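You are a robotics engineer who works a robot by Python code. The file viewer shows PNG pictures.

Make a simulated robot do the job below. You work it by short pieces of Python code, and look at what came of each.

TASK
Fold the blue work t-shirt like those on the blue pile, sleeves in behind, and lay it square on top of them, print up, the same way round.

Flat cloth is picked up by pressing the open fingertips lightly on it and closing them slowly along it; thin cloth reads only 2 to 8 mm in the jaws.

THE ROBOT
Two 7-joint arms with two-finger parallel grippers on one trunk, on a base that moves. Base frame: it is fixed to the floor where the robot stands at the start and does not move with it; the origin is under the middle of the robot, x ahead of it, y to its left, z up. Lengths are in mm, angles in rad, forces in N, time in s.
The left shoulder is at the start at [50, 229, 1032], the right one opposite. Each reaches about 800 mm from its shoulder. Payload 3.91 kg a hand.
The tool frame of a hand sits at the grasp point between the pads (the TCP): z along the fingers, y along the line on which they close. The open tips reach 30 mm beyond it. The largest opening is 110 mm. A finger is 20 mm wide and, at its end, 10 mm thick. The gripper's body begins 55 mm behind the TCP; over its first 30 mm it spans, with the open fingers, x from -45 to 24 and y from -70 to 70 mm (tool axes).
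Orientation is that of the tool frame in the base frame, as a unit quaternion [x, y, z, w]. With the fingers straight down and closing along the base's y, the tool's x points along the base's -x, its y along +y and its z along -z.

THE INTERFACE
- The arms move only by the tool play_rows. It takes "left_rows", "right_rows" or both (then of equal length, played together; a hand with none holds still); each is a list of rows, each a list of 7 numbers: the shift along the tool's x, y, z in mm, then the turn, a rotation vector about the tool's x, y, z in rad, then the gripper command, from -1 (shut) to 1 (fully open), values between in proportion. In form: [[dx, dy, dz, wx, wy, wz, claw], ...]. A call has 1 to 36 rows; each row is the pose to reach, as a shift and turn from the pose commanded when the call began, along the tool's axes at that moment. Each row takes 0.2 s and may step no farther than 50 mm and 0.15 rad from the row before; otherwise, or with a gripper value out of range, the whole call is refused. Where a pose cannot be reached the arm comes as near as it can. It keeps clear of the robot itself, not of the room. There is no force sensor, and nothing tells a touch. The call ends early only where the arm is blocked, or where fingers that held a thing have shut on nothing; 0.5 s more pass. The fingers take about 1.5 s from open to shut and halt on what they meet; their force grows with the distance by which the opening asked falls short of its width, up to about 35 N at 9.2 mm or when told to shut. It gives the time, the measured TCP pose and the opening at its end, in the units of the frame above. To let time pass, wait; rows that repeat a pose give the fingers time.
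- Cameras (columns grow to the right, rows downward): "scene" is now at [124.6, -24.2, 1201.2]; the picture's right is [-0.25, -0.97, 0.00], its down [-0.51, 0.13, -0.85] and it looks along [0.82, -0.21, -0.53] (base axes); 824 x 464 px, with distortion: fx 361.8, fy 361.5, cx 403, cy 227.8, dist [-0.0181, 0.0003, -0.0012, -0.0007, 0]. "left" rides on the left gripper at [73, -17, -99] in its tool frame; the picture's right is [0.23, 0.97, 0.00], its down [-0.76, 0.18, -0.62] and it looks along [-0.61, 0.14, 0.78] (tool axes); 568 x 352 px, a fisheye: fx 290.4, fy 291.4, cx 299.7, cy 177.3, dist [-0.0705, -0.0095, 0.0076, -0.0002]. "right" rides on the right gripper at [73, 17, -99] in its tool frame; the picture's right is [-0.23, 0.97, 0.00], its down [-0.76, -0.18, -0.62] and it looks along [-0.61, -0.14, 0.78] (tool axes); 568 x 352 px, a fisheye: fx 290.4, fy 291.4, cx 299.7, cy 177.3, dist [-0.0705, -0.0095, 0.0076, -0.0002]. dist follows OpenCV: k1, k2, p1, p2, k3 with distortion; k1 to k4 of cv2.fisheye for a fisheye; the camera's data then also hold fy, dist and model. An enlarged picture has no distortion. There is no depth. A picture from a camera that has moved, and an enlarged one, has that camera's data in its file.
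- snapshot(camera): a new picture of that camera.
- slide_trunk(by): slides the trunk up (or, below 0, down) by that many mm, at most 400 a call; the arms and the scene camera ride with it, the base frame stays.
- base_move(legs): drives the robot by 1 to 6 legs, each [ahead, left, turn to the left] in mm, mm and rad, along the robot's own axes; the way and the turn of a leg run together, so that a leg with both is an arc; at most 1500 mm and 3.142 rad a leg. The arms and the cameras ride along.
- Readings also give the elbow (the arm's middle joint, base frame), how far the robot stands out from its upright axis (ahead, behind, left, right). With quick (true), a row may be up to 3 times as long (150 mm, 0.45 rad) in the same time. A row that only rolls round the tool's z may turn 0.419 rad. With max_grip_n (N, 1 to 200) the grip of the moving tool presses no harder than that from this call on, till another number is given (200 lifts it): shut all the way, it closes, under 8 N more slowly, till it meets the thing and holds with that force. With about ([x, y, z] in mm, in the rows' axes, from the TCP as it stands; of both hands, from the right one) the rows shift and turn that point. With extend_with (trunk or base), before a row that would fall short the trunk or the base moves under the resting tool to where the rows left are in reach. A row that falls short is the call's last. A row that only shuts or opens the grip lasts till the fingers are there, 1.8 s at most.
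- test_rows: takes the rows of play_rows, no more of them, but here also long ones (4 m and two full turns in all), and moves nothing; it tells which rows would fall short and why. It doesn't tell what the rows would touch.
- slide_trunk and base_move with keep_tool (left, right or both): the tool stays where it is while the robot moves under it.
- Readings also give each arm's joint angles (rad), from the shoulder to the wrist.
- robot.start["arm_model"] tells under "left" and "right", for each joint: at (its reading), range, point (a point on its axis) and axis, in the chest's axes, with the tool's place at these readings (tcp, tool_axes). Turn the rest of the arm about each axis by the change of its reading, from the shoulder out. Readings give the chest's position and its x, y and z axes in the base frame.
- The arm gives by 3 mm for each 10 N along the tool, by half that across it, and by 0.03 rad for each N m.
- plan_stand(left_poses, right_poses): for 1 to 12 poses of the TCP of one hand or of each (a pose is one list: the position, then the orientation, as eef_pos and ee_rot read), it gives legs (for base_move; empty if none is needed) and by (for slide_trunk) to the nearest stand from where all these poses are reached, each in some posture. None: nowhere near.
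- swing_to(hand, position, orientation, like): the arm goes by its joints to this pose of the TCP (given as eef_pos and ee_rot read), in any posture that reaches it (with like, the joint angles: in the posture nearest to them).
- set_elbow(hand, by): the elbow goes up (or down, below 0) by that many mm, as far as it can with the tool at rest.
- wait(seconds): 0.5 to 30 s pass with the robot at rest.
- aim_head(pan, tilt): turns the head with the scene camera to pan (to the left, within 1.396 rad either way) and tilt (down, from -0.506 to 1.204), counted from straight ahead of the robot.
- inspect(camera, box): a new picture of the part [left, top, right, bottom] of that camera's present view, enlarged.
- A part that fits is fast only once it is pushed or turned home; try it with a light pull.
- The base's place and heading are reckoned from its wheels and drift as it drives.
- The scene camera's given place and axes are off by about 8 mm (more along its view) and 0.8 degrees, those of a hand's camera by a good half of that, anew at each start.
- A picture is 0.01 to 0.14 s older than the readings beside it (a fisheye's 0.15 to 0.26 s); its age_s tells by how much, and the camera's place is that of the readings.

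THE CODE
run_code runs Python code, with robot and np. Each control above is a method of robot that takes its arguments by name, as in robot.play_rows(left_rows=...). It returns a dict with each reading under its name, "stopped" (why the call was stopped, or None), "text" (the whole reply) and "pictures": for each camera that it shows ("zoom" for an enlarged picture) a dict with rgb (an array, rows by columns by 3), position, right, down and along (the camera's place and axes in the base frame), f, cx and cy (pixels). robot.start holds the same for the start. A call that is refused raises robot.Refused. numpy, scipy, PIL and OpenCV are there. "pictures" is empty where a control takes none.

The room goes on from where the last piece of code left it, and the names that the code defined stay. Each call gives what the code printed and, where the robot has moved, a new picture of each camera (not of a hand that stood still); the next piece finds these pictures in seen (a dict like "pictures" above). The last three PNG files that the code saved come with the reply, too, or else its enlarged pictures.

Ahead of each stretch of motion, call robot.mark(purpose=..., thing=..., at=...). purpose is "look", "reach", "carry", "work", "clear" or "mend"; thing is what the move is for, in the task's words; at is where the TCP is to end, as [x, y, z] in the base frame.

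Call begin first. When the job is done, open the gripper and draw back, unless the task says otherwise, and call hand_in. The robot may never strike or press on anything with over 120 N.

Request:
begin()

```text
The code runs in /workdir/runs/start0.
clock: 0.0
left_eef_pos: [352.4, -31.8, 1102.9]
left_ee_rot: [-0.003, 1.0, -0.003, -0.001]
left_finger_gap: 110.0
left_joint angles: [2.3, 0.152, -1.593, 1.485, -0.853, 1.705, -1.759]
left_elbow: [281.1, 256.1, 1238.1]
right_eef_pos: [335.9, -344.1, 1069.3]
right_ee_rot: [-0.002, 1.0, 0.004, -0.003]
right_finger_gap: 110.0
right_joint angles: [-0.07, 2.115, 0.51, 1.915, -0.901, 1.73, -2.581]
right_elbow: [78.8, -489.0, 1199.1]
trunk travel left (down, up): [-252.0, 251.0]
robot x, y, heading: [0.3, 3.3, -0.001]
stands out: [400.0, 300.0, 310.0, 560.0]
chest position: [-0.0, 0.0, 1032.1]
chest axes: [[1.0, 0.0, 0.0], [0.0, 1.0, 0.0], [0.0, 0.0, 1.0]]
head pan, tilt: [-0.25, 0.56]
at 0 s; pictures: scene, right, left
```

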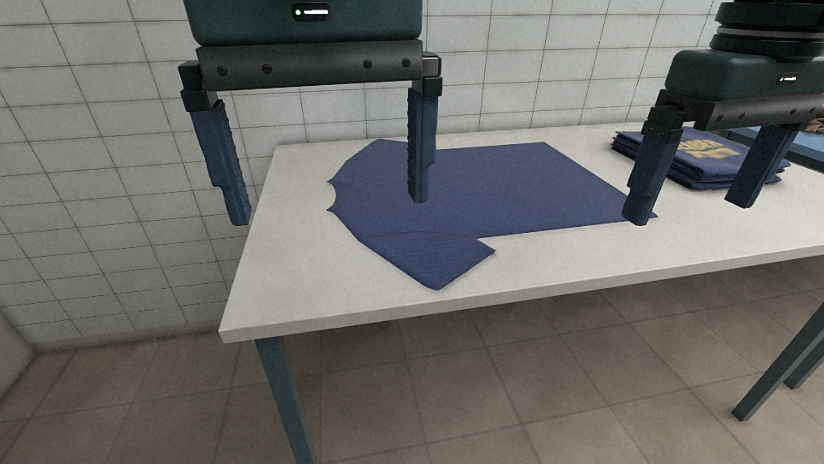

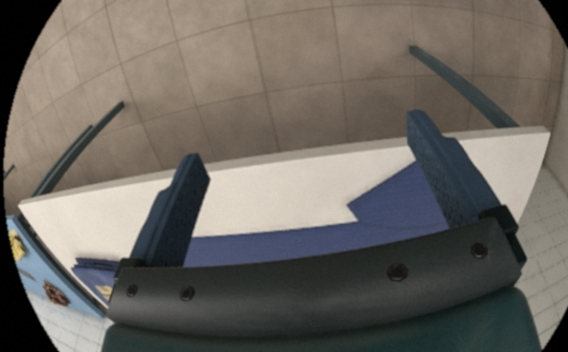

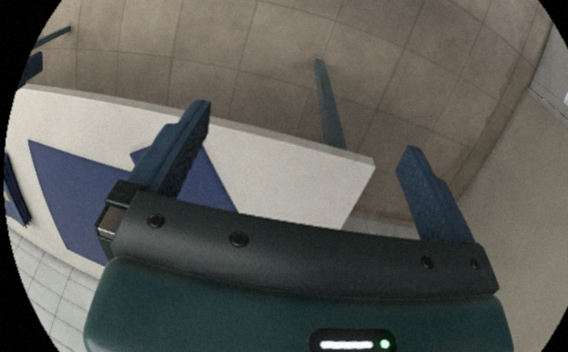

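```python
import pprint
s=robot.start
for k,v in s.items():
    if k not in('pictures','text'): print(k, v)
for k,p in s['pictures'].items():
    print(k,{a:b for a,b in p.items() if a!='rgb'})
z=robot.inspect(camera='scene',box=[590,100,824,230])
z=robot.inspect(camera='scene',box=[300,110,680,310])
```

```text
stopped None
clock 0.0
left_eef_pos [352.4, -31.8, 1102.9]
left_ee_rot [-0.003, 1.0, -0.003, -0.001]
left_finger_gap 110.0
left_joint angles [2.3, 0.152, -1.593, 1.485, -0.853, 1.705, -1.759]
left_elbow [281.1, 256.1, 1238.1]
right_eef_pos [335.9, -344.1, 1069.3]
right_ee_rot [-0.002, 1.0, 0.004, -0.003]
right_finger_gap 110.0
right_joint angles [-0.07, 2.115, 0.51, 1.915, -0.901, 1.73, -2.581]
right_elbow [78.8, -489.0, 1199.1]
trunk travel left (down, up) [-252.0, 251.0]
robot x, y, heading [0.3, 3.3, -0.001]
stands out [400.0, 300.0, 310.0, 560.0]
chest position [-0.0, 0.0, 1032.1]
chest axes [[1.0, 0.0, 0.0], [0.0, 1.0, 0.0], [0.0, 0.0, 1.0]]
head pan, tilt [-0.25, 0.56]
arm_model {'left': {'at': [2.30017, 0.15115, -1.59383, 1.48493, -0.85312, 1.70606, -1.75912], 'range': [[-1.15192, 2.96706], [-0.40143, 2.56563], [-2.56563, 2.56563], [0.03491, 2.51327], [-2.86234, 2.86234], [-2.00713, 2.00713], [-3.00197, 3.00197]], 'point': [[50.0, 164.6, 0.0], [50.0, 229.0, 0.0], [118.6, 243.0, 61.3], [281.1, 255.9, 205.9], [313.8, 167.3, 232.3], [352.6, -30.9, 260.7], [352.6, -31.2, 205.7]], 'axis': [[0.0, -1.0, 0.0], [-0.6664, 0.0, 0.7456], [-0.7371, -0.1506, -0.6588], [0.6636, 0.0227, -0.7477], [-0.1904, 0.9718, -0.1394], [0.9814, 0.1919, -0.0026], [0.0016, 0.005, 1.0]], 'slides': [False, False, False, False, False, False, False], 'tcp': [352.3, -31.9, 70.7], 'tool_axes': [[-1.0, -0.0048, 0.0017], [-0.0048, 1.0, -0.005], [-0.0016, -0.005, -1.0]]}, 'right': {'at': [-0.07034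, 2.11499, 0.50911, 1.91463, -0.90007, 1.73049, -2.58082], 'range': [[-1.15192, 2.96706], [-0.40143, 2.56563], [-2.56563, 2.56563], [0.03491, 2.51327], [-2.86234, 2.86234], [-2.00713, 2.00713], [-3.00197, 3.00197]], 'point': [[50.0, -164.6, 0.0], [50.0, -229.0, 0.0], [53.4, -308.6, 48.0], [79.3, -489.2, 167.2], [166.2, -453.1, 194.6], [336.7, -345.8, 227.2], [336.4, -345.3, 172.2]], 'axis': [[0.0, -1.0, 0.0], [-0.9975, 0.0, 0.0703], [0.0364, -0.8556, 0.5164], [-0.4337, 0.452, 0.7795], [0.8354, 0.5259, 0.1599], [-0.5341, 0.8454, 0.01], [-0.0046, 0.0089, -1.0]], 'slides': [False, False, False, False, False, False, False], 'tcp': [335.8, -344.1, 37.3], 'tool_axes': [[-1.0, -0.0027, 0.0045], [-0.0027, 1.0, 0.0089], [-0.0046, 0.0089, -1.0]]}}
scene {'position': array([ 124.6,  -24.2, 1201.2]), 'right': array([-0.2463, -0.9692,  0.    ]), 'down': array([-0.5148,  0.1308, -0.8473]), 'along': array([ 0.8212, -0.2086, -0.5312]), 'f': 361.8, 'cx': 403.0, 'cy': 227.8, 'fy': 361.5, 'dist': array([-0.0181,  0.0003, -0.0012, -0.0007,  0.    ]), 'model': 'radial', 'age_s': 0.08}
right {'position': array([ 262.7, -328.2, 1169.6]), 'right': array([0.2245, 0.9744, 0.007 ]), 'down': array([ 0.7651, -0.1807,  0.618 ]), 'along': array([ 0.6035, -0.1334, -0.7861]), 'f': 290.4, 'cx': 299.7, 'cy': 177.3, 'fy': 291.4, 'dist': array([-0.0705, -0.0095,  0.0076, -0.0002]), 'model': 'fisheye', 'age_s': 0.176}
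left {'position': array([ 279.1,  -49.1, 1202.5]), 'right': array([-0.2322,  0.9726, -0.0048]), 'down': array([0.762 , 0.185 , 0.6207]), 'along': array([ 0.6046,  0.1404, -0.7841]), 'f': 290.4, 'cx': 299.7, 'cy': 177.3, 'fy': 291.4, 'dist': array([-0.0705, -0.0095,  0.0076, -0.0002]), 'model': 'fisheye', 'age_s': 0.219}
at 0 s; pictures: 002_zoom.png, 003_zoom.png
```

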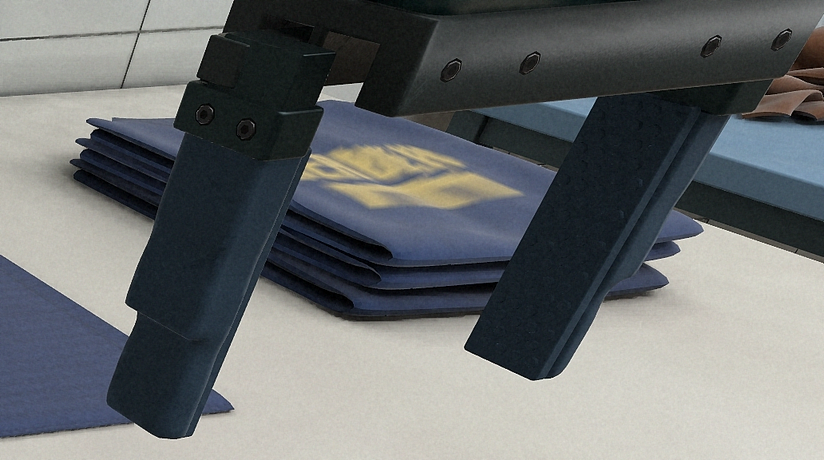

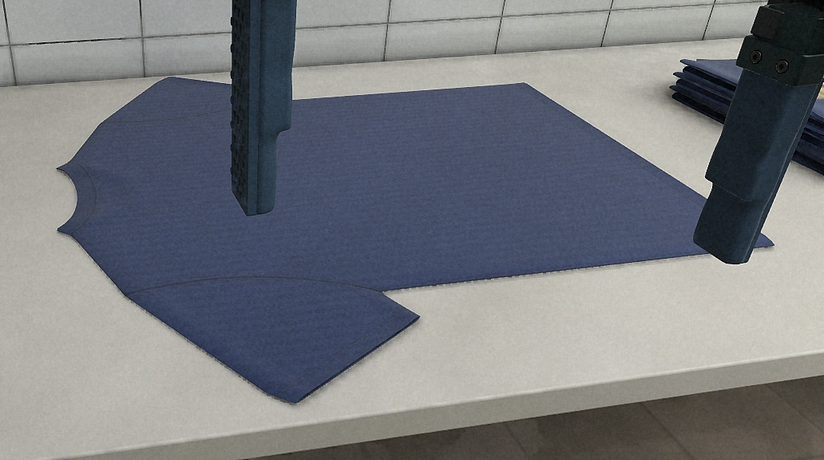

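```python
import cv2
from PIL import Image
from scipy.spatial.transform import Rotation as R
def KD(p):
    K=np.array([[p['f'],0,p['cx']],[0,p.get('fy',p['f']),p['cy']],[0,0,1.]])
    return K,np.array(p.get('dist',np.zeros(5)),float)
def Rm(p): return np.array([p['right'],p['down'],p['along']],float)
def ray(p,uv):
    K,D=KD(p); a=np.array(uv,float).reshape(-1,1,2)
    if p.get('model')=='fisheye': n=cv2.fisheye.undistortPoints(a,K,D.reshape(4,1))
    else: n=cv2.undistortPoints(a,K,D)
    n=n.reshape(-1,2); d=np.c_[n,np.ones(len(n))]@Rm(p)
    return d/np.linalg.norm(d,axis=1)[:,None]
def onz(p,uv,z):
    d=ray(p,uv); o=np.array(p['position']); t=(z-o[2])/d[:,2]
    return o+d*t[:,None]
def proj(p,X):
    X=np.array(X,float).reshape(-1,3); c=(X-np.array(p['position']))@Rm(p).T
    K,D=KD(p)
    if p.get('model')=='fisheye':
        r=np.hypot(c[:,0],c[:,1]); th=np.arctan2(r,c[:,2]); td=th*(1+D[0]*th**2+D[1]*th**4+D[2]*th**6+D[3]*th**8)
        sc=td/np.maximum(r,1e-9); uv=np.c_[K[0,0]*c[:,0]*sc+K[0,2],K[1,1]*c[:,1]*sc+K[1,2]]; uv[th>1.4]=-1e4
        return uv
    x=c[:,0]/c[:,2];y=c[:,1]/c[:,2];r2=x*x+y*y
    k=1+D[0]*r2+D[1]*r2*r2+D[4]*r2**3
    xd=x*k+2*D[2]*x*y+D[3]*(r2+2*x*x); yd=y*k+D[2]*(r2+2*y*y)+2*D[3]*x*y
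    uv=np.c_[K[0,0]*xd+K[0,2],K[1,1]*yd+K[1,2]]; uv[(c[:,2]<1)|(r2>4)]=-1e4
    return uv
def tri(obs):
    A=np.zeros((3,3));b=np.zeros(3)
    for p,uv in obs:
        d=ray(p,uv)[0];M=np.eye(3)-np.outer(d,d);A+=M;b+=M@np.array(p['position'])
    X=np.linalg.solve(A,b)
    return X,[np.round(proj(p,X)[0]-uv,1) for p,uv in obs]
def ortho(p,z,xr,yr,s=1.0,grid=50,name=None):
    xs=np.arange(xr[1],xr[0],-1/s);ys=np.arange(yr[1],yr[0],-1/s)
    Y,X=np.meshgrid(ys,xs);P=np.c_[X.ravel(),Y.ravel(),np.full(X.size,z)]
    uv=proj(p,P).astype(np.float32)
    im=cv2.remap(np.ascontiguousarray(p['rgb']),uv[:,0].reshape(X.shape),uv[:,1].reshape(X.shape),cv2.INTER_CUBIC)
    if grid:
        ov=im.copy()
        for x in range(int(np.ceil(xr[0]/grid))*grid,int(xr[1]),grid):
            v=int(round((xr[1]-x)*s));cv2.line(ov,(0,v),(im.shape[1],v),(255,255,0),1)
        for y in range(int(np.ceil(yr[0]/grid))*grid,int(yr[1]),grid):
            u=int(round((yr[1]-y)*s));cv2.line(ov,(u,0),(u,im.shape[0]),(255,255,0),1)
        im=cv2.addWeighted(ov,.25,im,.75,0)
        for x in range(int(np.ceil(xr[0]/grid))*grid,int(xr[1]),grid):
            v=int(round((xr[1]-x)*s));cv2.putText(im,str(x),(2,v),0,.35,(255,0,0),1)
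        for y in range(int(np.ceil(yr[0]/grid))*grid,int(yr[1]),grid):
            u=int(round((yr[1]-y)*s));cv2.putText(im,str(y),(u-12,10),0,.35,(255,0,0),1)
    if name: Image.fromarray(im).save(name)
    return im
S0=s['pictures']
for k in('left','right'):
    Image.fromarray(cv2.resize(S0[k]['rgb'],None,fx=2,fy=2,interpolation=cv2.INTER_CUBIC)).save(k+'.png')
print(tri([(S0['scene'],(219,330)),(S0['left'],(375,160)),(S0['right'],(549,128))]))
print(tri([(S0['scene'],(495.5,251)),(S0['left'],(130,154)),(S0['right'],(347.5,205))]))
print(tri([(S0['scene'],(657.5,216)),(S0['left'],(28,140))]))
```

```text
(array([527.1987425 , 138.60779876, 807.44083841]), [array([1.3, 2.5]), array([-1.6,  4.8]), array([ 0.6, -2.6])])
(array([ 617.41124429, -321.2458902 ,  801.75501534]), [array([-3.9,  1.2]), array([-4.3,  2.2]), array([-0. , -3.2])])
(array([ 635.89174211, -709.24695097,  806.17582051]), [array([-5.1,  3.2]), array([-3. ,  0.6])])
at 0 s; pictures: left.png, right.png
```

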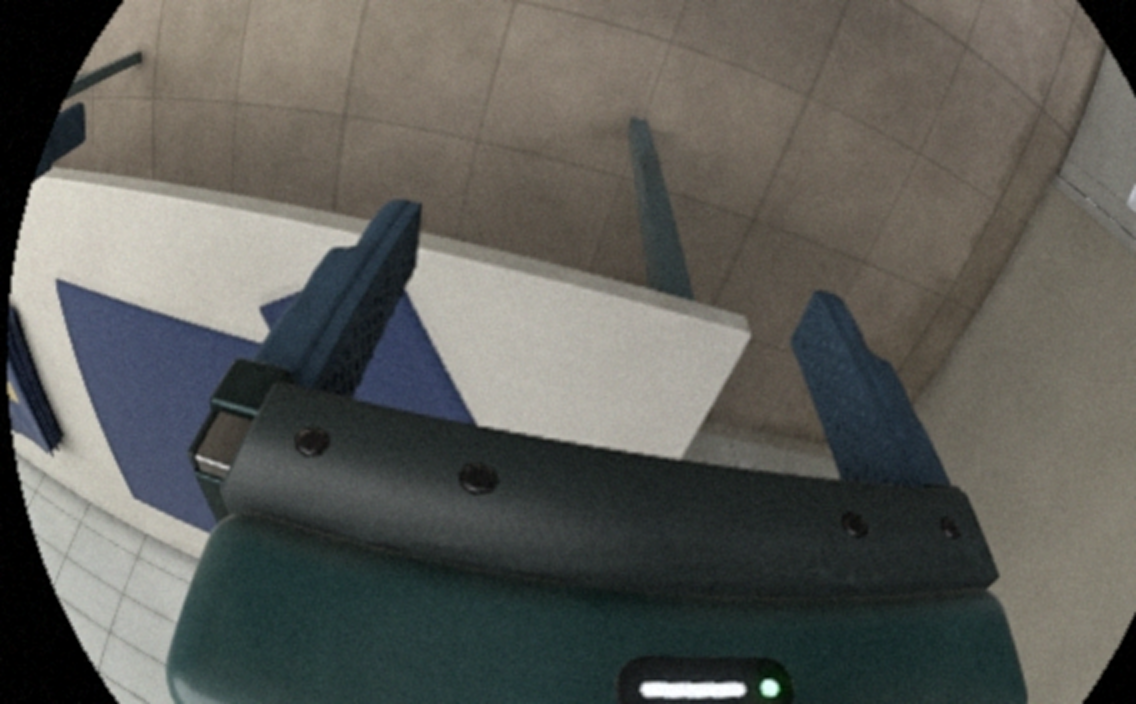

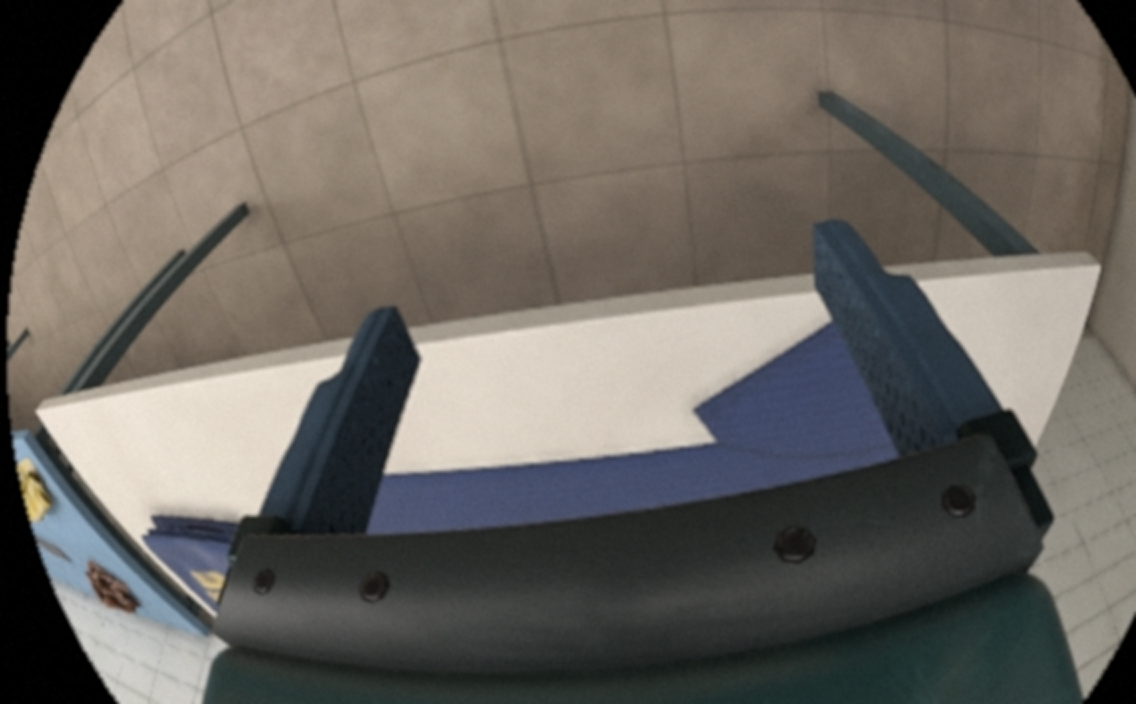

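```python
print(tri([(S0['scene'],(219,331)),(S0['left'],(374.5,168)),(S0['right'],(550,133))]))
print(tri([(S0['left'],(374.5,168)),(S0['right'],(550,133))]))
im=ortho(S0['scene'],800,(450,1400),(-1450,250),s=0.8,grid=100,name='o.png')
```

```text
(array([539.48276853, 144.43150333, 804.36948342]), [array([-1.1, -2.7]), array([-1. ,  1.9]), array([-0.7, -3.5])])
(array([539.29211026, 143.28473904, 807.99197918]), [array([-1.2,  3. ]), array([-0.1, -2.7])])
at 0 s; pictures: o.png
```

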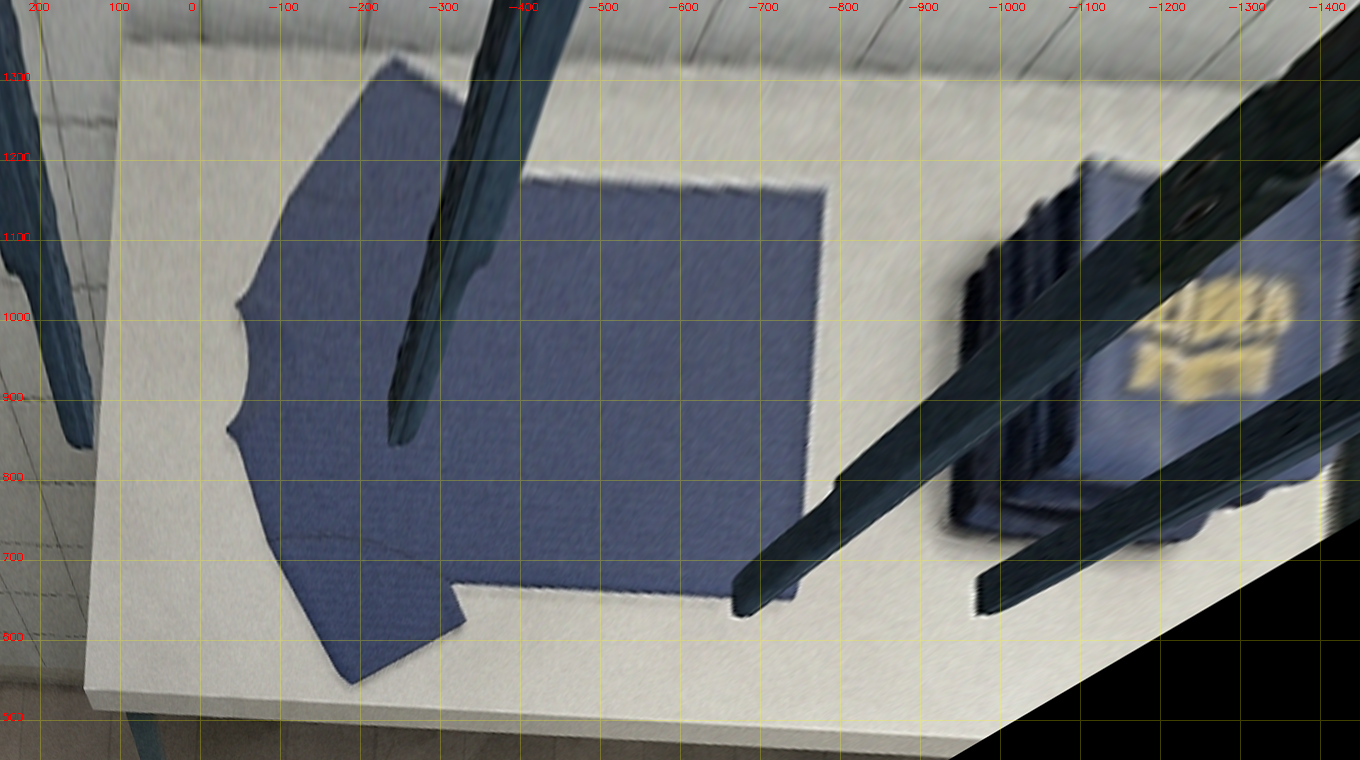

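```python
sc=S0['scene']
print('room corner',onz(sc,[(33,349),(215,330),(0,385)],0))
print('legs',onz(sc,[(741,419),(793,388)],0), onz(S0['left'],[(319,60),(70,28)],0), onz(S0['right'],[(412,48),(122,104),(91,126)],0))
print('table',onz(S0['right'],[(19,205)],805))
z1=robot.inspect(camera='scene',box=[600,115,700,175])
z2=robot.inspect(camera='scene',box=[660,120,800,200])
print({a:b for a,b in z1['pictures']['zoom'].items() if a!='rgb'})
```

```text
room corner [[1440.63858644 1213.77443003    0.        ]
 [1373.40609654  497.01872728    0.        ]
 [1274.02182054 1238.13228289    0.        ]]
legs [[  494.50746546 -1315.65817728     0.        ]
 [  532.51927613 -1624.88447625     0.        ]] [[  574.36983593    99.19575911     0.        ]
 [  504.22363325 -1272.80688661     0.        ]] [[  587.48927627    98.58472795     0.        ]
 [  495.88204944 -1296.05416212     0.        ]
 [  528.01235886 -1597.69371145     0.        ]]
table [[  442.46565426 -1318.75579636   805.        ]]
{'position': array([ 124.6,  -24.2, 1201.2]), 'right': array([-0.2463, -0.9692,  0.    ]), 'down': array([-0.5148,  0.1308, -0.8473]), 'along': array([ 0.8212, -0.2086, -0.5312]), 'f': 2722.2, 'cx': -1468.7, 'cy': 859.1, 'age_s': 0.08}
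at 0 s; pictures: 004_zoom.png, 005_zoom.png
```

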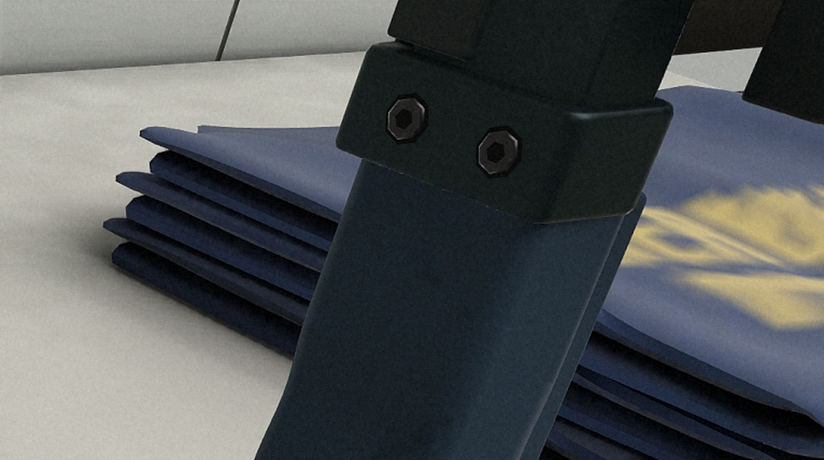

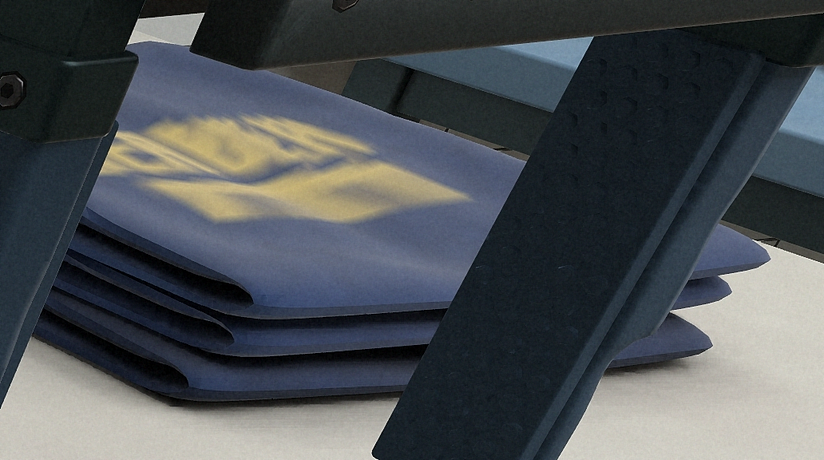

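```python
robot.mark(purpose='look',thing='room between the robot and the table',at=[352,-32,1103])
r=robot.aim_head(pan=0.0,tilt=1.2)
print(r['text'])
```

```text
clock: 1.4
left_eef_pos: [352.4, -31.8, 1102.9]
left_ee_rot: [-0.003, 1.0, -0.003, -0.001]
left_finger_gap: 110.0
left_joint angles: [2.3, 0.152, -1.593, 1.485, -0.853, 1.705, -1.759]
left_elbow: [281.1, 256.1, 1238.1]
right_eef_pos: [335.9, -344.1, 1069.3]
right_ee_rot: [-0.002, 1.0, 0.004, -0.003]
right_finger_gap: 110.0
right_joint angles: [-0.07, 2.115, 0.51, 1.915, -0.901, 1.73, -2.581]
right_elbow: [78.8, -489.0, 1199.1]
trunk travel left (down, up): [-252.0, 251.0]
robot x, y, heading: [0.3, 3.3, -0.001]
stands out: [400.0, 300.0, 310.0, 560.0]
chest position: [-0.0, 0.0, 1032.1]
chest axes: [[1.0, 0.0, 0.0], [0.0, 1.0, 0.0], [0.0, 0.0, 1.0]]
head pan, tilt: [0.002, 1.199]
at 1 s; pictures: scene
```

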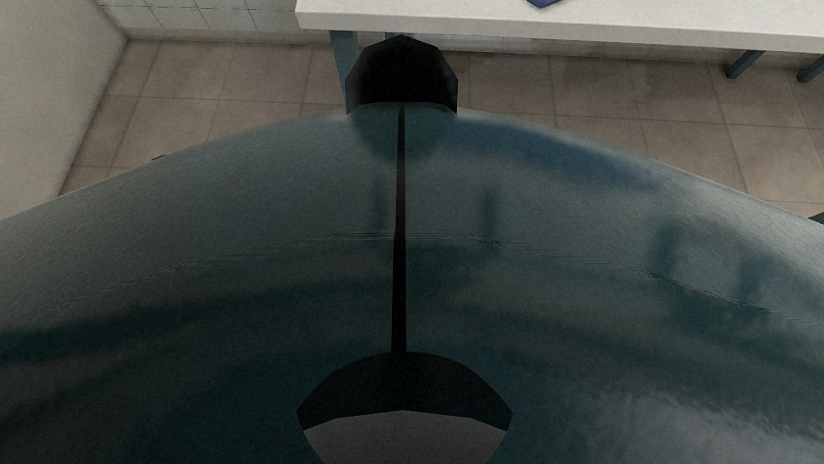

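```python
print({a:b for a,b in r['pictures']['scene'].items() if a!='rgb'})
robot.mark(purpose='reach',thing='blue work t-shirt',at=[420,-490,1103])
r=robot.base_move(legs=[[84,-433,-0.063]])
r=robot.aim_head(pan=-0.3,tilt=0.56)
print(r['text'])
```

```text
Traceback (most recent call last):
  File "code6", line 1, in <module>
    print({a:b for a,b in r['pictures']['scene'].items() if a!='rgb'})
                          ~~~~~~~~~~~~~^^^^^^^^^
KeyError: 'scene'
at 1 s; pictures: none, as the robot has not moved
```

```python
Sdown=seen.get('scene')
if Sdown: print({a:b for a,b in Sdown.items() if a!='rgb'})
robot.mark(purpose='reach',thing='blue work t-shirt',at=[420,-490,1103])
r=robot.base_move(legs=[[84,-433,-0.063]])
r=robot.aim_head(pan=-0.2,tilt=0.56)
print(r['text'])
```

```text
{'position': array([8.9000e+01, 1.0000e-01, 1.1488e+03]), 'right': array([ 9.e-04, -1.e+00,  0.e+00]), 'down': array([-9.320e-01, -8.000e-04, -3.625e-01]), 'along': array([ 3.625e-01,  3.000e-04, -9.320e-01]), 'f': 361.8, 'cx': 403.0, 'cy': 227.8, 'fy': 361.5, 'dist': array([-0.0181,  0.0003, -0.0012, -0.0007,  0.    ]), 'model': 'radial', 'age_s': 0.072}
clock: 7.0
left_eef_pos: [421.9, -493.3, 1102.7]
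left_ee_rot: [0.028, 1.0, -0.003, -0.001]
left_finger_gap: 110.0
left_joint angles: [2.3, 0.152, -1.593, 1.485, -0.853, 1.707, -1.759]
left_elbow: [367.9, -202.1, 1238.0]
right_eef_pos: [386.6, -803.9, 1069.4]
right_ee_rot: [0.029, 1.0, 0.005, -0.003]
right_finger_gap: 110.0
right_joint angles: [-0.07, 2.115, 0.51, 1.915, -0.901, 1.73, -2.581]
right_elbow: [122.0, -932.9, 1199.0]
trunk travel left (down, up): [-252.0, 251.0]
robot x, y, heading: [69.1, -438.5, -0.06]
stands out: [400.0, 300.0, 310.0, 560.0]
chest position: [72.3, -440.0, 1032.1]
chest axes: [[0.9982, -0.0602, 0.0], [0.0602, 0.9982, 0.0], [0.0, 0.0, 1.0]]
head pan, tilt: [-0.199, 0.56]
at 7 s; pictures: scene, right, left
```

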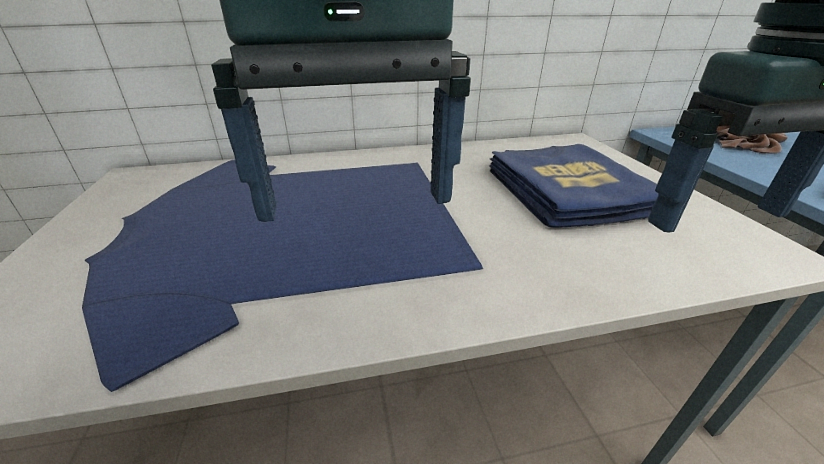

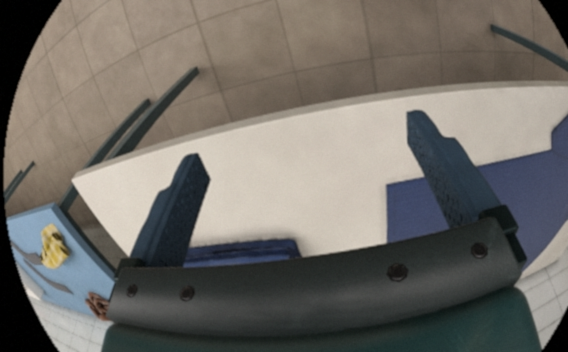

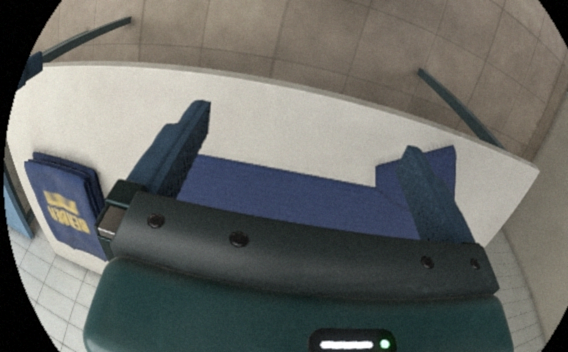

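```python
S1=dict(seen)
Zp=robot.inspect(camera='scene',box=[470,125,690,249])['pictures']['zoom']
Zs=robot.inspect(camera='scene',box=[60,200,400,410])['pictures']['zoom']
Zf=robot.inspect(camera='scene',box=[200,130,500,299])['pictures']['zoom']
for z in (Zp,Zs,Zf): print(z['rgb'].shape,z['f'],z['cx'],z['cy'])
```

```text
(460, 824, 3) 1323.0 -243.0 380.2
(460, 824, 3) 775.1 790.0 59.6
(460, 824, 3) 978.3 556.3 265.5
at 7 s; pictures: 011_zoom.png, 012_zoom.png, 013_zoom.png
```

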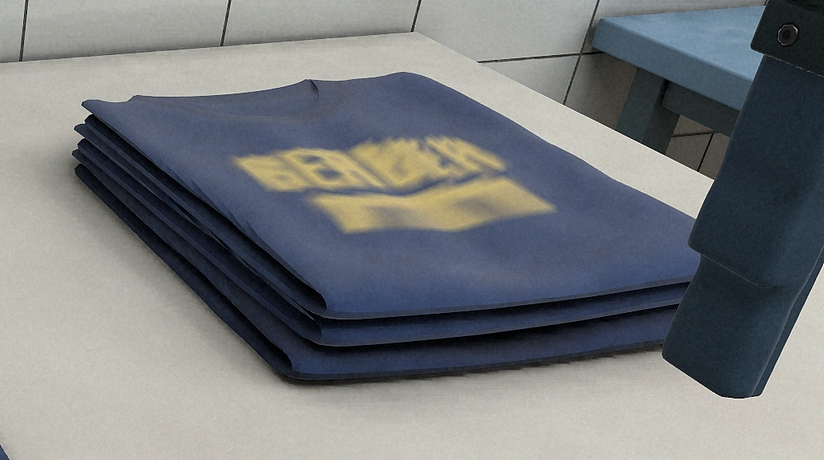

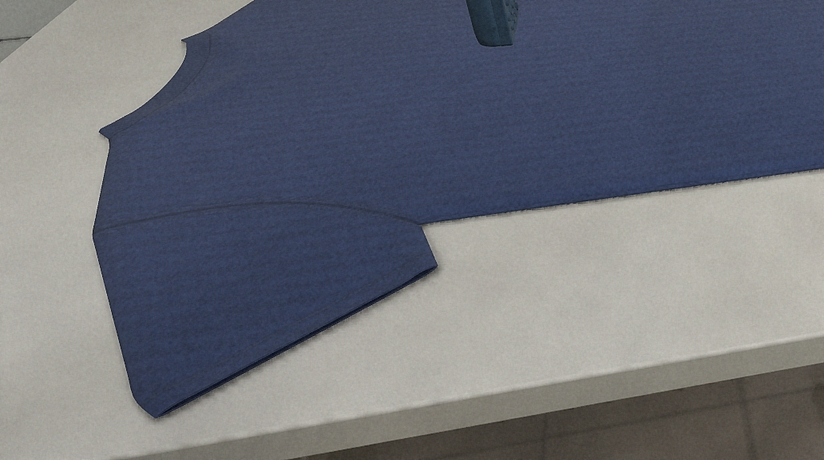

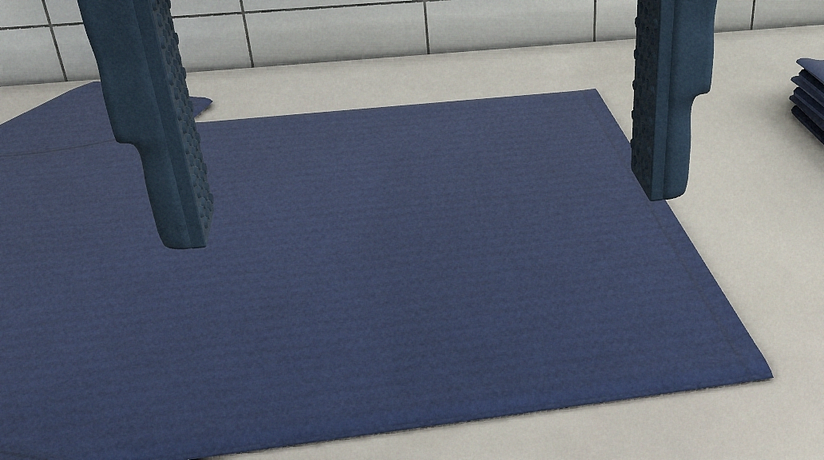

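```python
R1=r
def up(p,box,k,name):
    l,t,rr,b=box
    im=cv2.resize(p['rgb'][t:b,l:rr],None,fx=k,fy=k,interpolation=cv2.INTER_CUBIC)
    for u in range((l//10+1)*10,rr,10):
        x=int((u-l+.5)*k); cv2.line(im,(x,0),(x,8 if u%20 else 14),(255,0,0),1)
        if u%20==0: cv2.putText(im,str(u),(x-12,26),0,.4,(255,0,0),1)
    for v in range((t//10+1)*10,b,10):
        y=int((v-t+.5)*k); cv2.line(im,(0,y),(8 if v%20 else 14,y),(255,0,0),1)
        if v%20==0: cv2.putText(im,str(v),(16,y+4),0,.4,(255,0,0),1)
    Image.fromarray(im).save(name)
up(S1['left'],(0,40,568,260),3,'a.png')
up(S1['right'],(0,40,568,280),3,'b.png')
up(S1['scene'],(0,110,824,464),2,'c.png')
for h in('left','right'):
    P=np.array(R1[h+'_eef_pos']);M=R.from_quat(R1[h+'_ee_rot']).as_matrix()
    pts=np.array([[10,55,30],[-10,55,30],[10,-55,30],[-10,-55,30]])@M.T+P
    print(h,proj(S1[h],pts).round(1).tolist(),proj(S1['scene'],pts).round(1).tolist(),proj(Zf,pts).round(1).tolist(),proj(Zp,pts).round(1).tolist())
```

```text
left [[402.1, 141.6], [388.5, 169.9], [198.4, 99.3], [196.4, 132.8]] [[276.6, 229.2], [279.1, 214.5], [435.7, 211.9], [428.5, 199.3]] [[214.1, 269.4], [220.9, 229.7], [644.8, 222.5], [625.1, 188.3]] [[-705.7, 385.4], [-696.6, 331.8], [-123.4, 322.1], [-149.9, 275.8]]
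right [[402.2, 99.3], [404.0, 132.7], [198.5, 141.0], [212.0, 169.3]] [[673.7, 232.7], [655.1, 220.7], [775.5, 220.1], [753.4, 209.5]] [[1297.0, 279.7], [1245.1, 246.8], [1585.9, 245.5], [1522.5, 216.2]] [[758.6, 399.4], [688.4, 354.9], [1149.4, 353.2], [1063.7, 313.5]]
at 7 s; pictures: a.png, b.png, c.png
```

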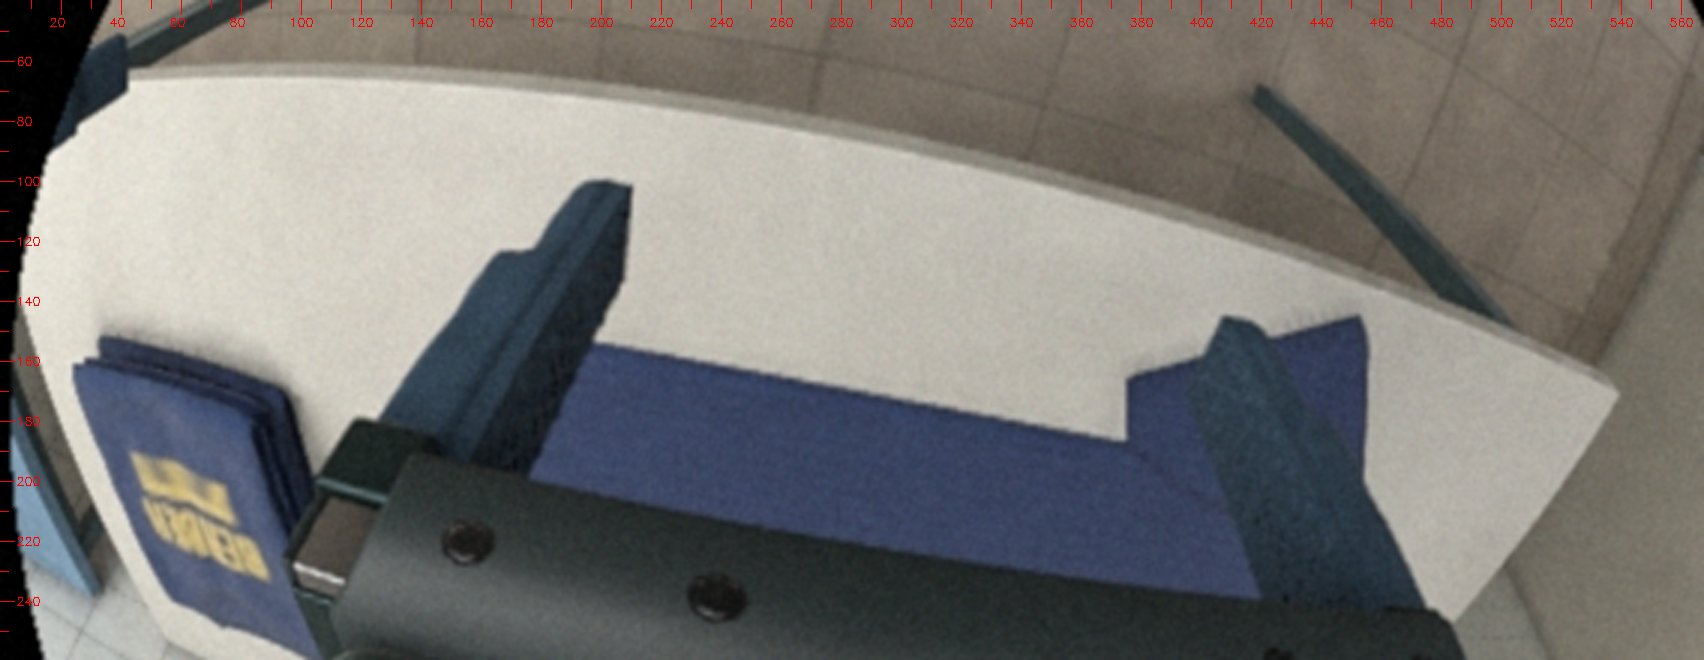

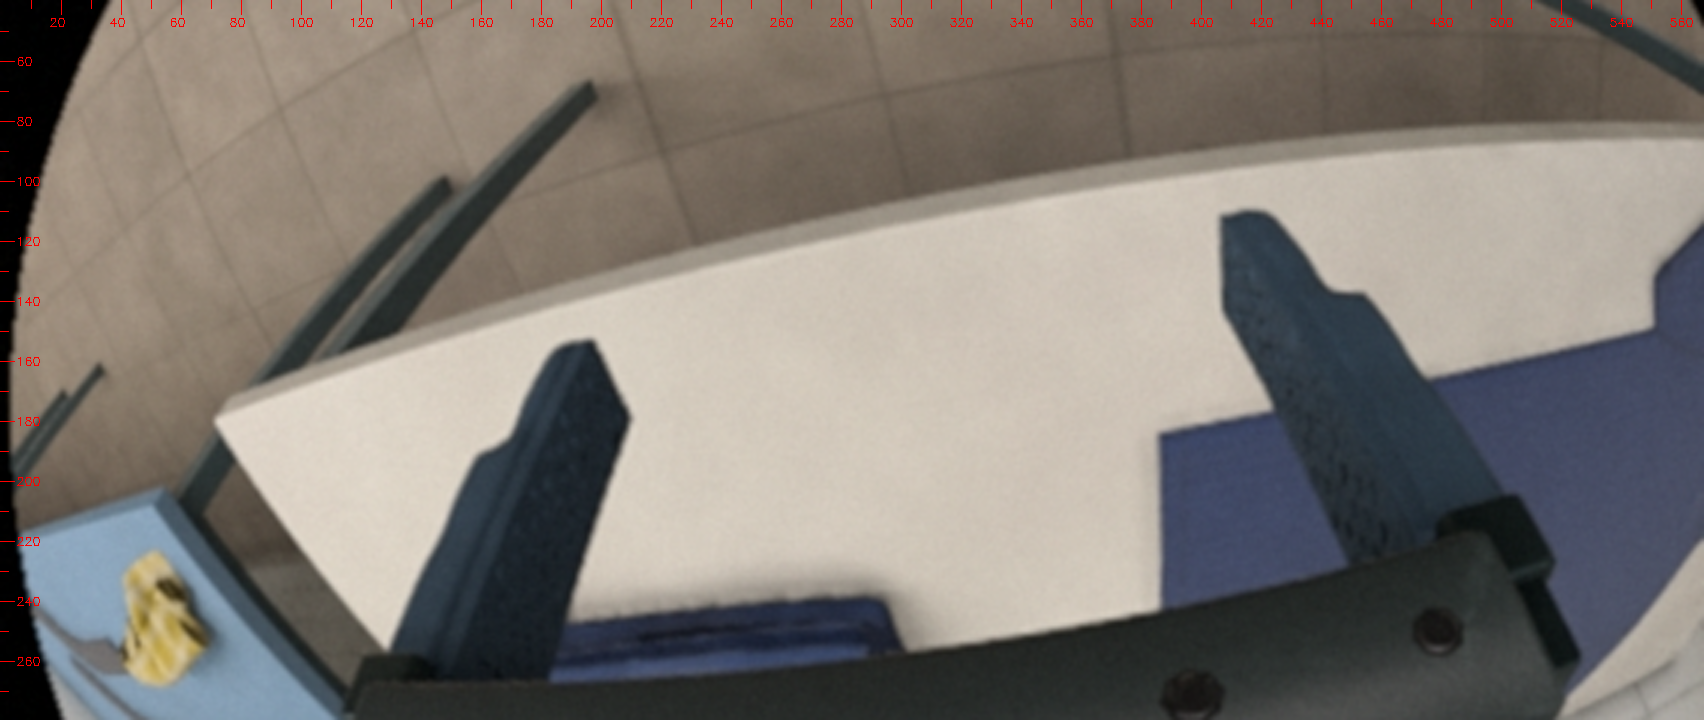

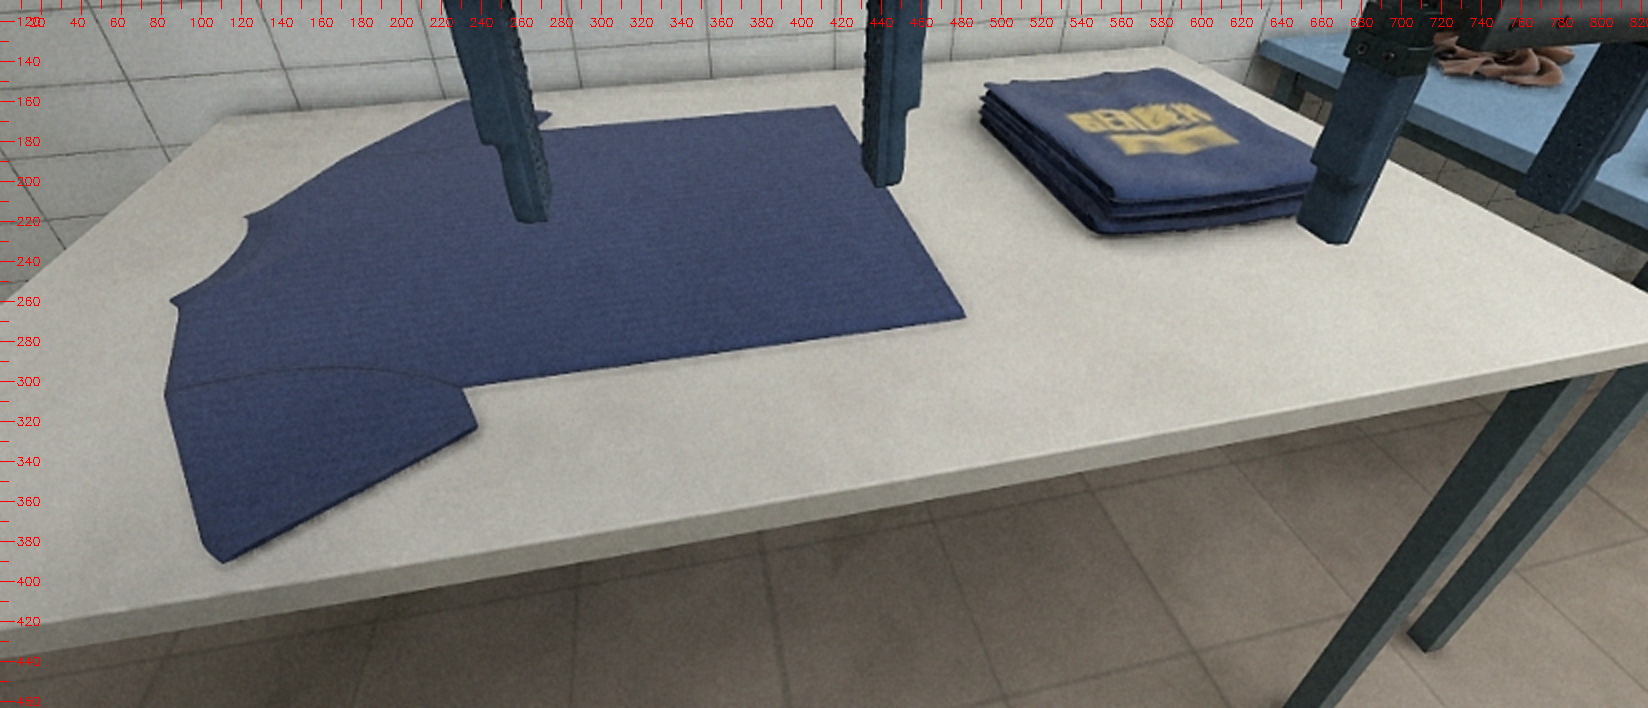

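```python
from scipy.optimize import least_squares
def corr(p,e,b=None):
    # e: camera-frame shift (3) and turn (3); b: stand error (dx,dy,dth,cx,cy)
    M=Rm(p);q=dict(p)
    pos=np.array(p['position'])+e[:3]@M
    M2=R.from_rotvec(e[3:6]).as_matrix()@M
    if b is not None:
        Q=R.from_rotvec([0,0,b[2]]).as_matrix();c=np.array([b[3],b[4],0])
        pos=Q@(pos-c)+c+np.array([b[0],b[1],0]);M2=M2@Q.T
    q['position']=pos;q['right'],q['down'],q['along']=M2
    return q
OBS=[]
def add(p,cam,st,d):
    for k,uv in d.items(): OBS.append((p,cam,st,k,np.array(uv,float)))
add(S0['scene'],'scene',0,dict(tFL=(219,331),sLow=(495.5,251),hN=(657.5,216),sTip=(437,290),arm=(478,238),nN=(327,209),nF=(326.5,181),hF=(545,142),tBL=(276,146)))
add(S0['left'],'left',0,dict(tFL=(374.5,168),sLow=(130,154),hN=(28,140),hF=(66.5,248)))
add(S0['right'],'right',0,dict(tFL=(550,133),sLow=(347.5,205),arm=(358,221),tFR=(19,205)))
add(S1['scene'],'scene',1,dict(sTip=(111,390.5),sLow=(238.5,323),arm=(231,303),hN=(482,268),hF=(417,162),nN=(84.5,259.5),nF=(121.5,217.5),tBL=(109,168)))
add(S1['left'],'left',1,dict(sTip=(453,144.5),sLow=(375,166),arm=(375,187),tFL=(539,171)))
add(S1['right'],'right',1,dict(hN=(385.5,184.5),arm=(551,149),sLow=(551,133),tFR=(71,180)))
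FO=[]
def addf(p,cam,rd,h,d,sig):
    for k,uv in d.items(): FO.append((p,cam,np.array(rd[h+'_eef_pos']),R.from_quat(rd[h+'_ee_rot']).as_matrix(),k,np.array(uv,float),sig,rd[h+'_finger_gap'],h))
addf(S1['left'],'left',R1,'left',{(1,1):(407.5,145),(-1,1):(394.5,171.5),(1,-1):(210,101.5),(-1,-1):(207,134)},1)
addf(S1['right'],'right',R1,'right',{(1,1):(406,111.5),(-1,1):(407,143),(1,-1):(197.5,153),(-1,-1):(210,179)},1)
addf(Zf,'scene',R1,'left',{(1,1):(206,246.5),(-1,1):(213,215),(1,-1):(647,199),(-1,-1):(631,168)},2.5)
addf(Zp,'scene',R1,'right',{(1,1):(745,399),(-1,1):(662,355)},6)
STANDS={0:(0,0),1:None}
def BA(verbose=True):
    names=sorted({o[3] for o in OBS}); sts=[k for k in STANDS if STANDS[k] is not None]
    x0=[np.zeros(18),[803.,9,0],np.zeros(6),np.zeros(3*len(sts))]
    for n in names:
        o=[o for o in OBS if o[3]==n][-1]; x0.append(onz(o[0],o[4],803)[0][:2])
    x0=np.concatenate(x0);i0=27+3*len(sts)
    def un(x): return dict(scene=x[:6],left=x[6:12],right=x[12:18]),x[18],dict(left=x[21:24],right=x[24:27]),{k:np.r_[x[27+3*i:30+3*i],STANDS[k]] for i,k in enumerate(sts)},{n:np.r_[x[i0+2*i:i0+2*i+2],x[18]+(0 if n[0]=='t' else 3)] for i,n in enumerate(names)}
    def f(x,show=False):
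        E,z,H,B,P=un(x);res=[]
        for p,cam,st,k,uv in OBS:
            q=corr(p,E[cam],B.get(st))
            if cam!='scene': q['position']=q['position']+H[cam]
            e=proj(q,P[k])[0]-uv;res+=list(e/(1.0*max(1,p['f']/700)))
            if show and np.abs(e).max()>1.5: print(cam,st,k,e.round(1))
        for p,cam,T,M,k,uv,sig,g,h in FO:
            X=T+M@np.array([k[0]*x[19],k[1]*g/2,30+x[20]])+(H[h] if cam=='scene' else 0)
            e=proj(corr(p,E[cam]),X)[0]-uv;res+=list(e/sig)
            if show and np.abs(e).max()>1.5*sig: print('finger',cam,k,e.round(1))
        res+=list(E['scene']/[5,5,8,.009,.009,.009])+list(E['left']/[3,3,4,.005,.005,.005])+list(E['right']/[3,3,4,.005,.005,.005])+[(x[19]-9.5)/1,x[20]/1]
        res+=list(x[21:27]/2.5)
        for k in B: res+=list(B[k][:3]/[6,6,.008])
        return np.array(res)
    o=least_squares(f,x0,loss='soft_l1',x_scale='jac'); f(o.x,verbose)
    C=np.linalg.inv(o.jac.T@o.jac)
    E,z,H,B,P=un(o.x)
    if verbose:
        print('z',z,'+-',C[18,18]**.5,'finger',o.x[19:21]);
        for k in E: print(k,E[k][:3].round(1),np.degrees(E[k][3:]).round(2))
        print(H,B)
        for k in P: print(k,P[k].round(1))
    return E,z,H,B,P
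E,ZT,H,B,P=BA()
```

```text
scene 0 tFL [ 0.1 -1.8]
right 0 sLow [-1.5 -0. ]
finger left (1, -1) [-0.4  1.6]
finger scene (-1, 1) [ 0.  -4.4]
finger scene (-1, 1) [19.5 -0.3]
z 797.311157626435 +- 6.002385840041454 finger [ 9.38518333 -0.19419787]
scene [ 2.  -0.6  3.4] [ 0.6   0.21 -0.11]
left [-4.9 -0.5 -4.2] [-0.05  0.05 -0.07]
right [ 0.4 -6.   2.7] [-0.07  0.24  0.39]
{'left': array([-1.75631174, -1.07665662,  4.36686919]), 'right': array([ 1.54387068,  1.80624718, -4.09730388])} {0: array([ 1.05158070e+00, -8.28490407e+00,  3.27061759e-03,  0.00000000e+00,
        0.00000000e+00])}
arm [ 661.1 -314.3  800.3]
hF [1123.2 -754.6  800.3]
hN [ 640.2 -726.7  800.3]
nF [999.  -47.1 800.3]
nN [848.3 -37.5 800.3]
sLow [ 614.9 -329.8  800.3]
sTip [ 538.1 -191.3  800.3]
tBL [1317.5   93.6  797.3]
tFL [539.5 137.8 797.3]
tFR [  451.1 -1349.3   797.3]
at 7 s; pictures: none, as the robot has not moved
```

```python
def C(p,cam): return corr(p,E[cam])
sc=C(S1['scene'],'scene');zp=C(Zp,'scene')
print('pile bottom',onz(zp,[(285,378),(76,175)],ZT+2).round(0))
for z in (835,845,855): print(z,onz(zp,[(325,313),(82,103),(412,72),(137,96),(308,79)],z).round(0).tolist())
z2c=corr(z2['pictures']['zoom'],E['scene'],B[0]);z1c=corr(z1['pictures']['zoom'],E['scene'],B[0])
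l1=C(S1['left'],'left')
print(tri([(zp,(325,313)),(z2c,(253,307))]))
print(tri([(zp,(82,103)),(z1c,(140,131))]))
print(tri([(zp,(555,210)),(z2c,(476,200)),(l1,(44,190))]))
print(tri([(z2c,(770,258)),(l1,(24.5,162))]))
a=ortho(sc,ZT+3,(450,1350),(-1400,200),s=1,grid=50,name='o.png')
a=ortho(zp,845,(650,1150),(-1300,-800),s=1.6,grid=50,name='p.png')
```

```text
pile bottom [[ 729. -914.  799.]
 [1013. -926.  799.]]
835 [[734.0, -934.0, 835.0], [1061.0, -949.0, 835.0], [1054.0, -1234.0, 835.0], [1064.0, -997.0, 835.0], [1062.0, -1144.0, 835.0]]
845 [[720.0, -921.0, 845.0], [1038.0, -936.0, 845.0], [1031.0, -1213.0, 845.0], [1040.0, -982.0, 845.0], [1038.0, -1126.0, 845.0]]
855 [[705.0, -909.0, 855.0], [1014.0, -923.0, 855.0], [1007.0, -1192.0, 855.0], [1016.0, -968.0, 855.0], [1015.0, -1108.0, 855.0]]
(array([ 718.7041531 , -920.08749574,  846.36949022]), [array([-0.4, -1. ]), array([0.2, 1.3])])
(array([1031.22705352, -932.61213059,  848.18202927]), [array([-0.2, -0.6]), array([-0.1,  1.2])])
(array([  777.80346078, -1112.70369766,   853.56497773]), [array([-6.1,  3. ]), array([-1.3,  0.3]), array([-1.1, -0. ])])
(array([  688.91964475, -1154.74500705,   857.17898944]), [array([-4.1, -1.3]), array([-0.2, -0.5])])
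at 7 s; pictures: o.png, p.png
```

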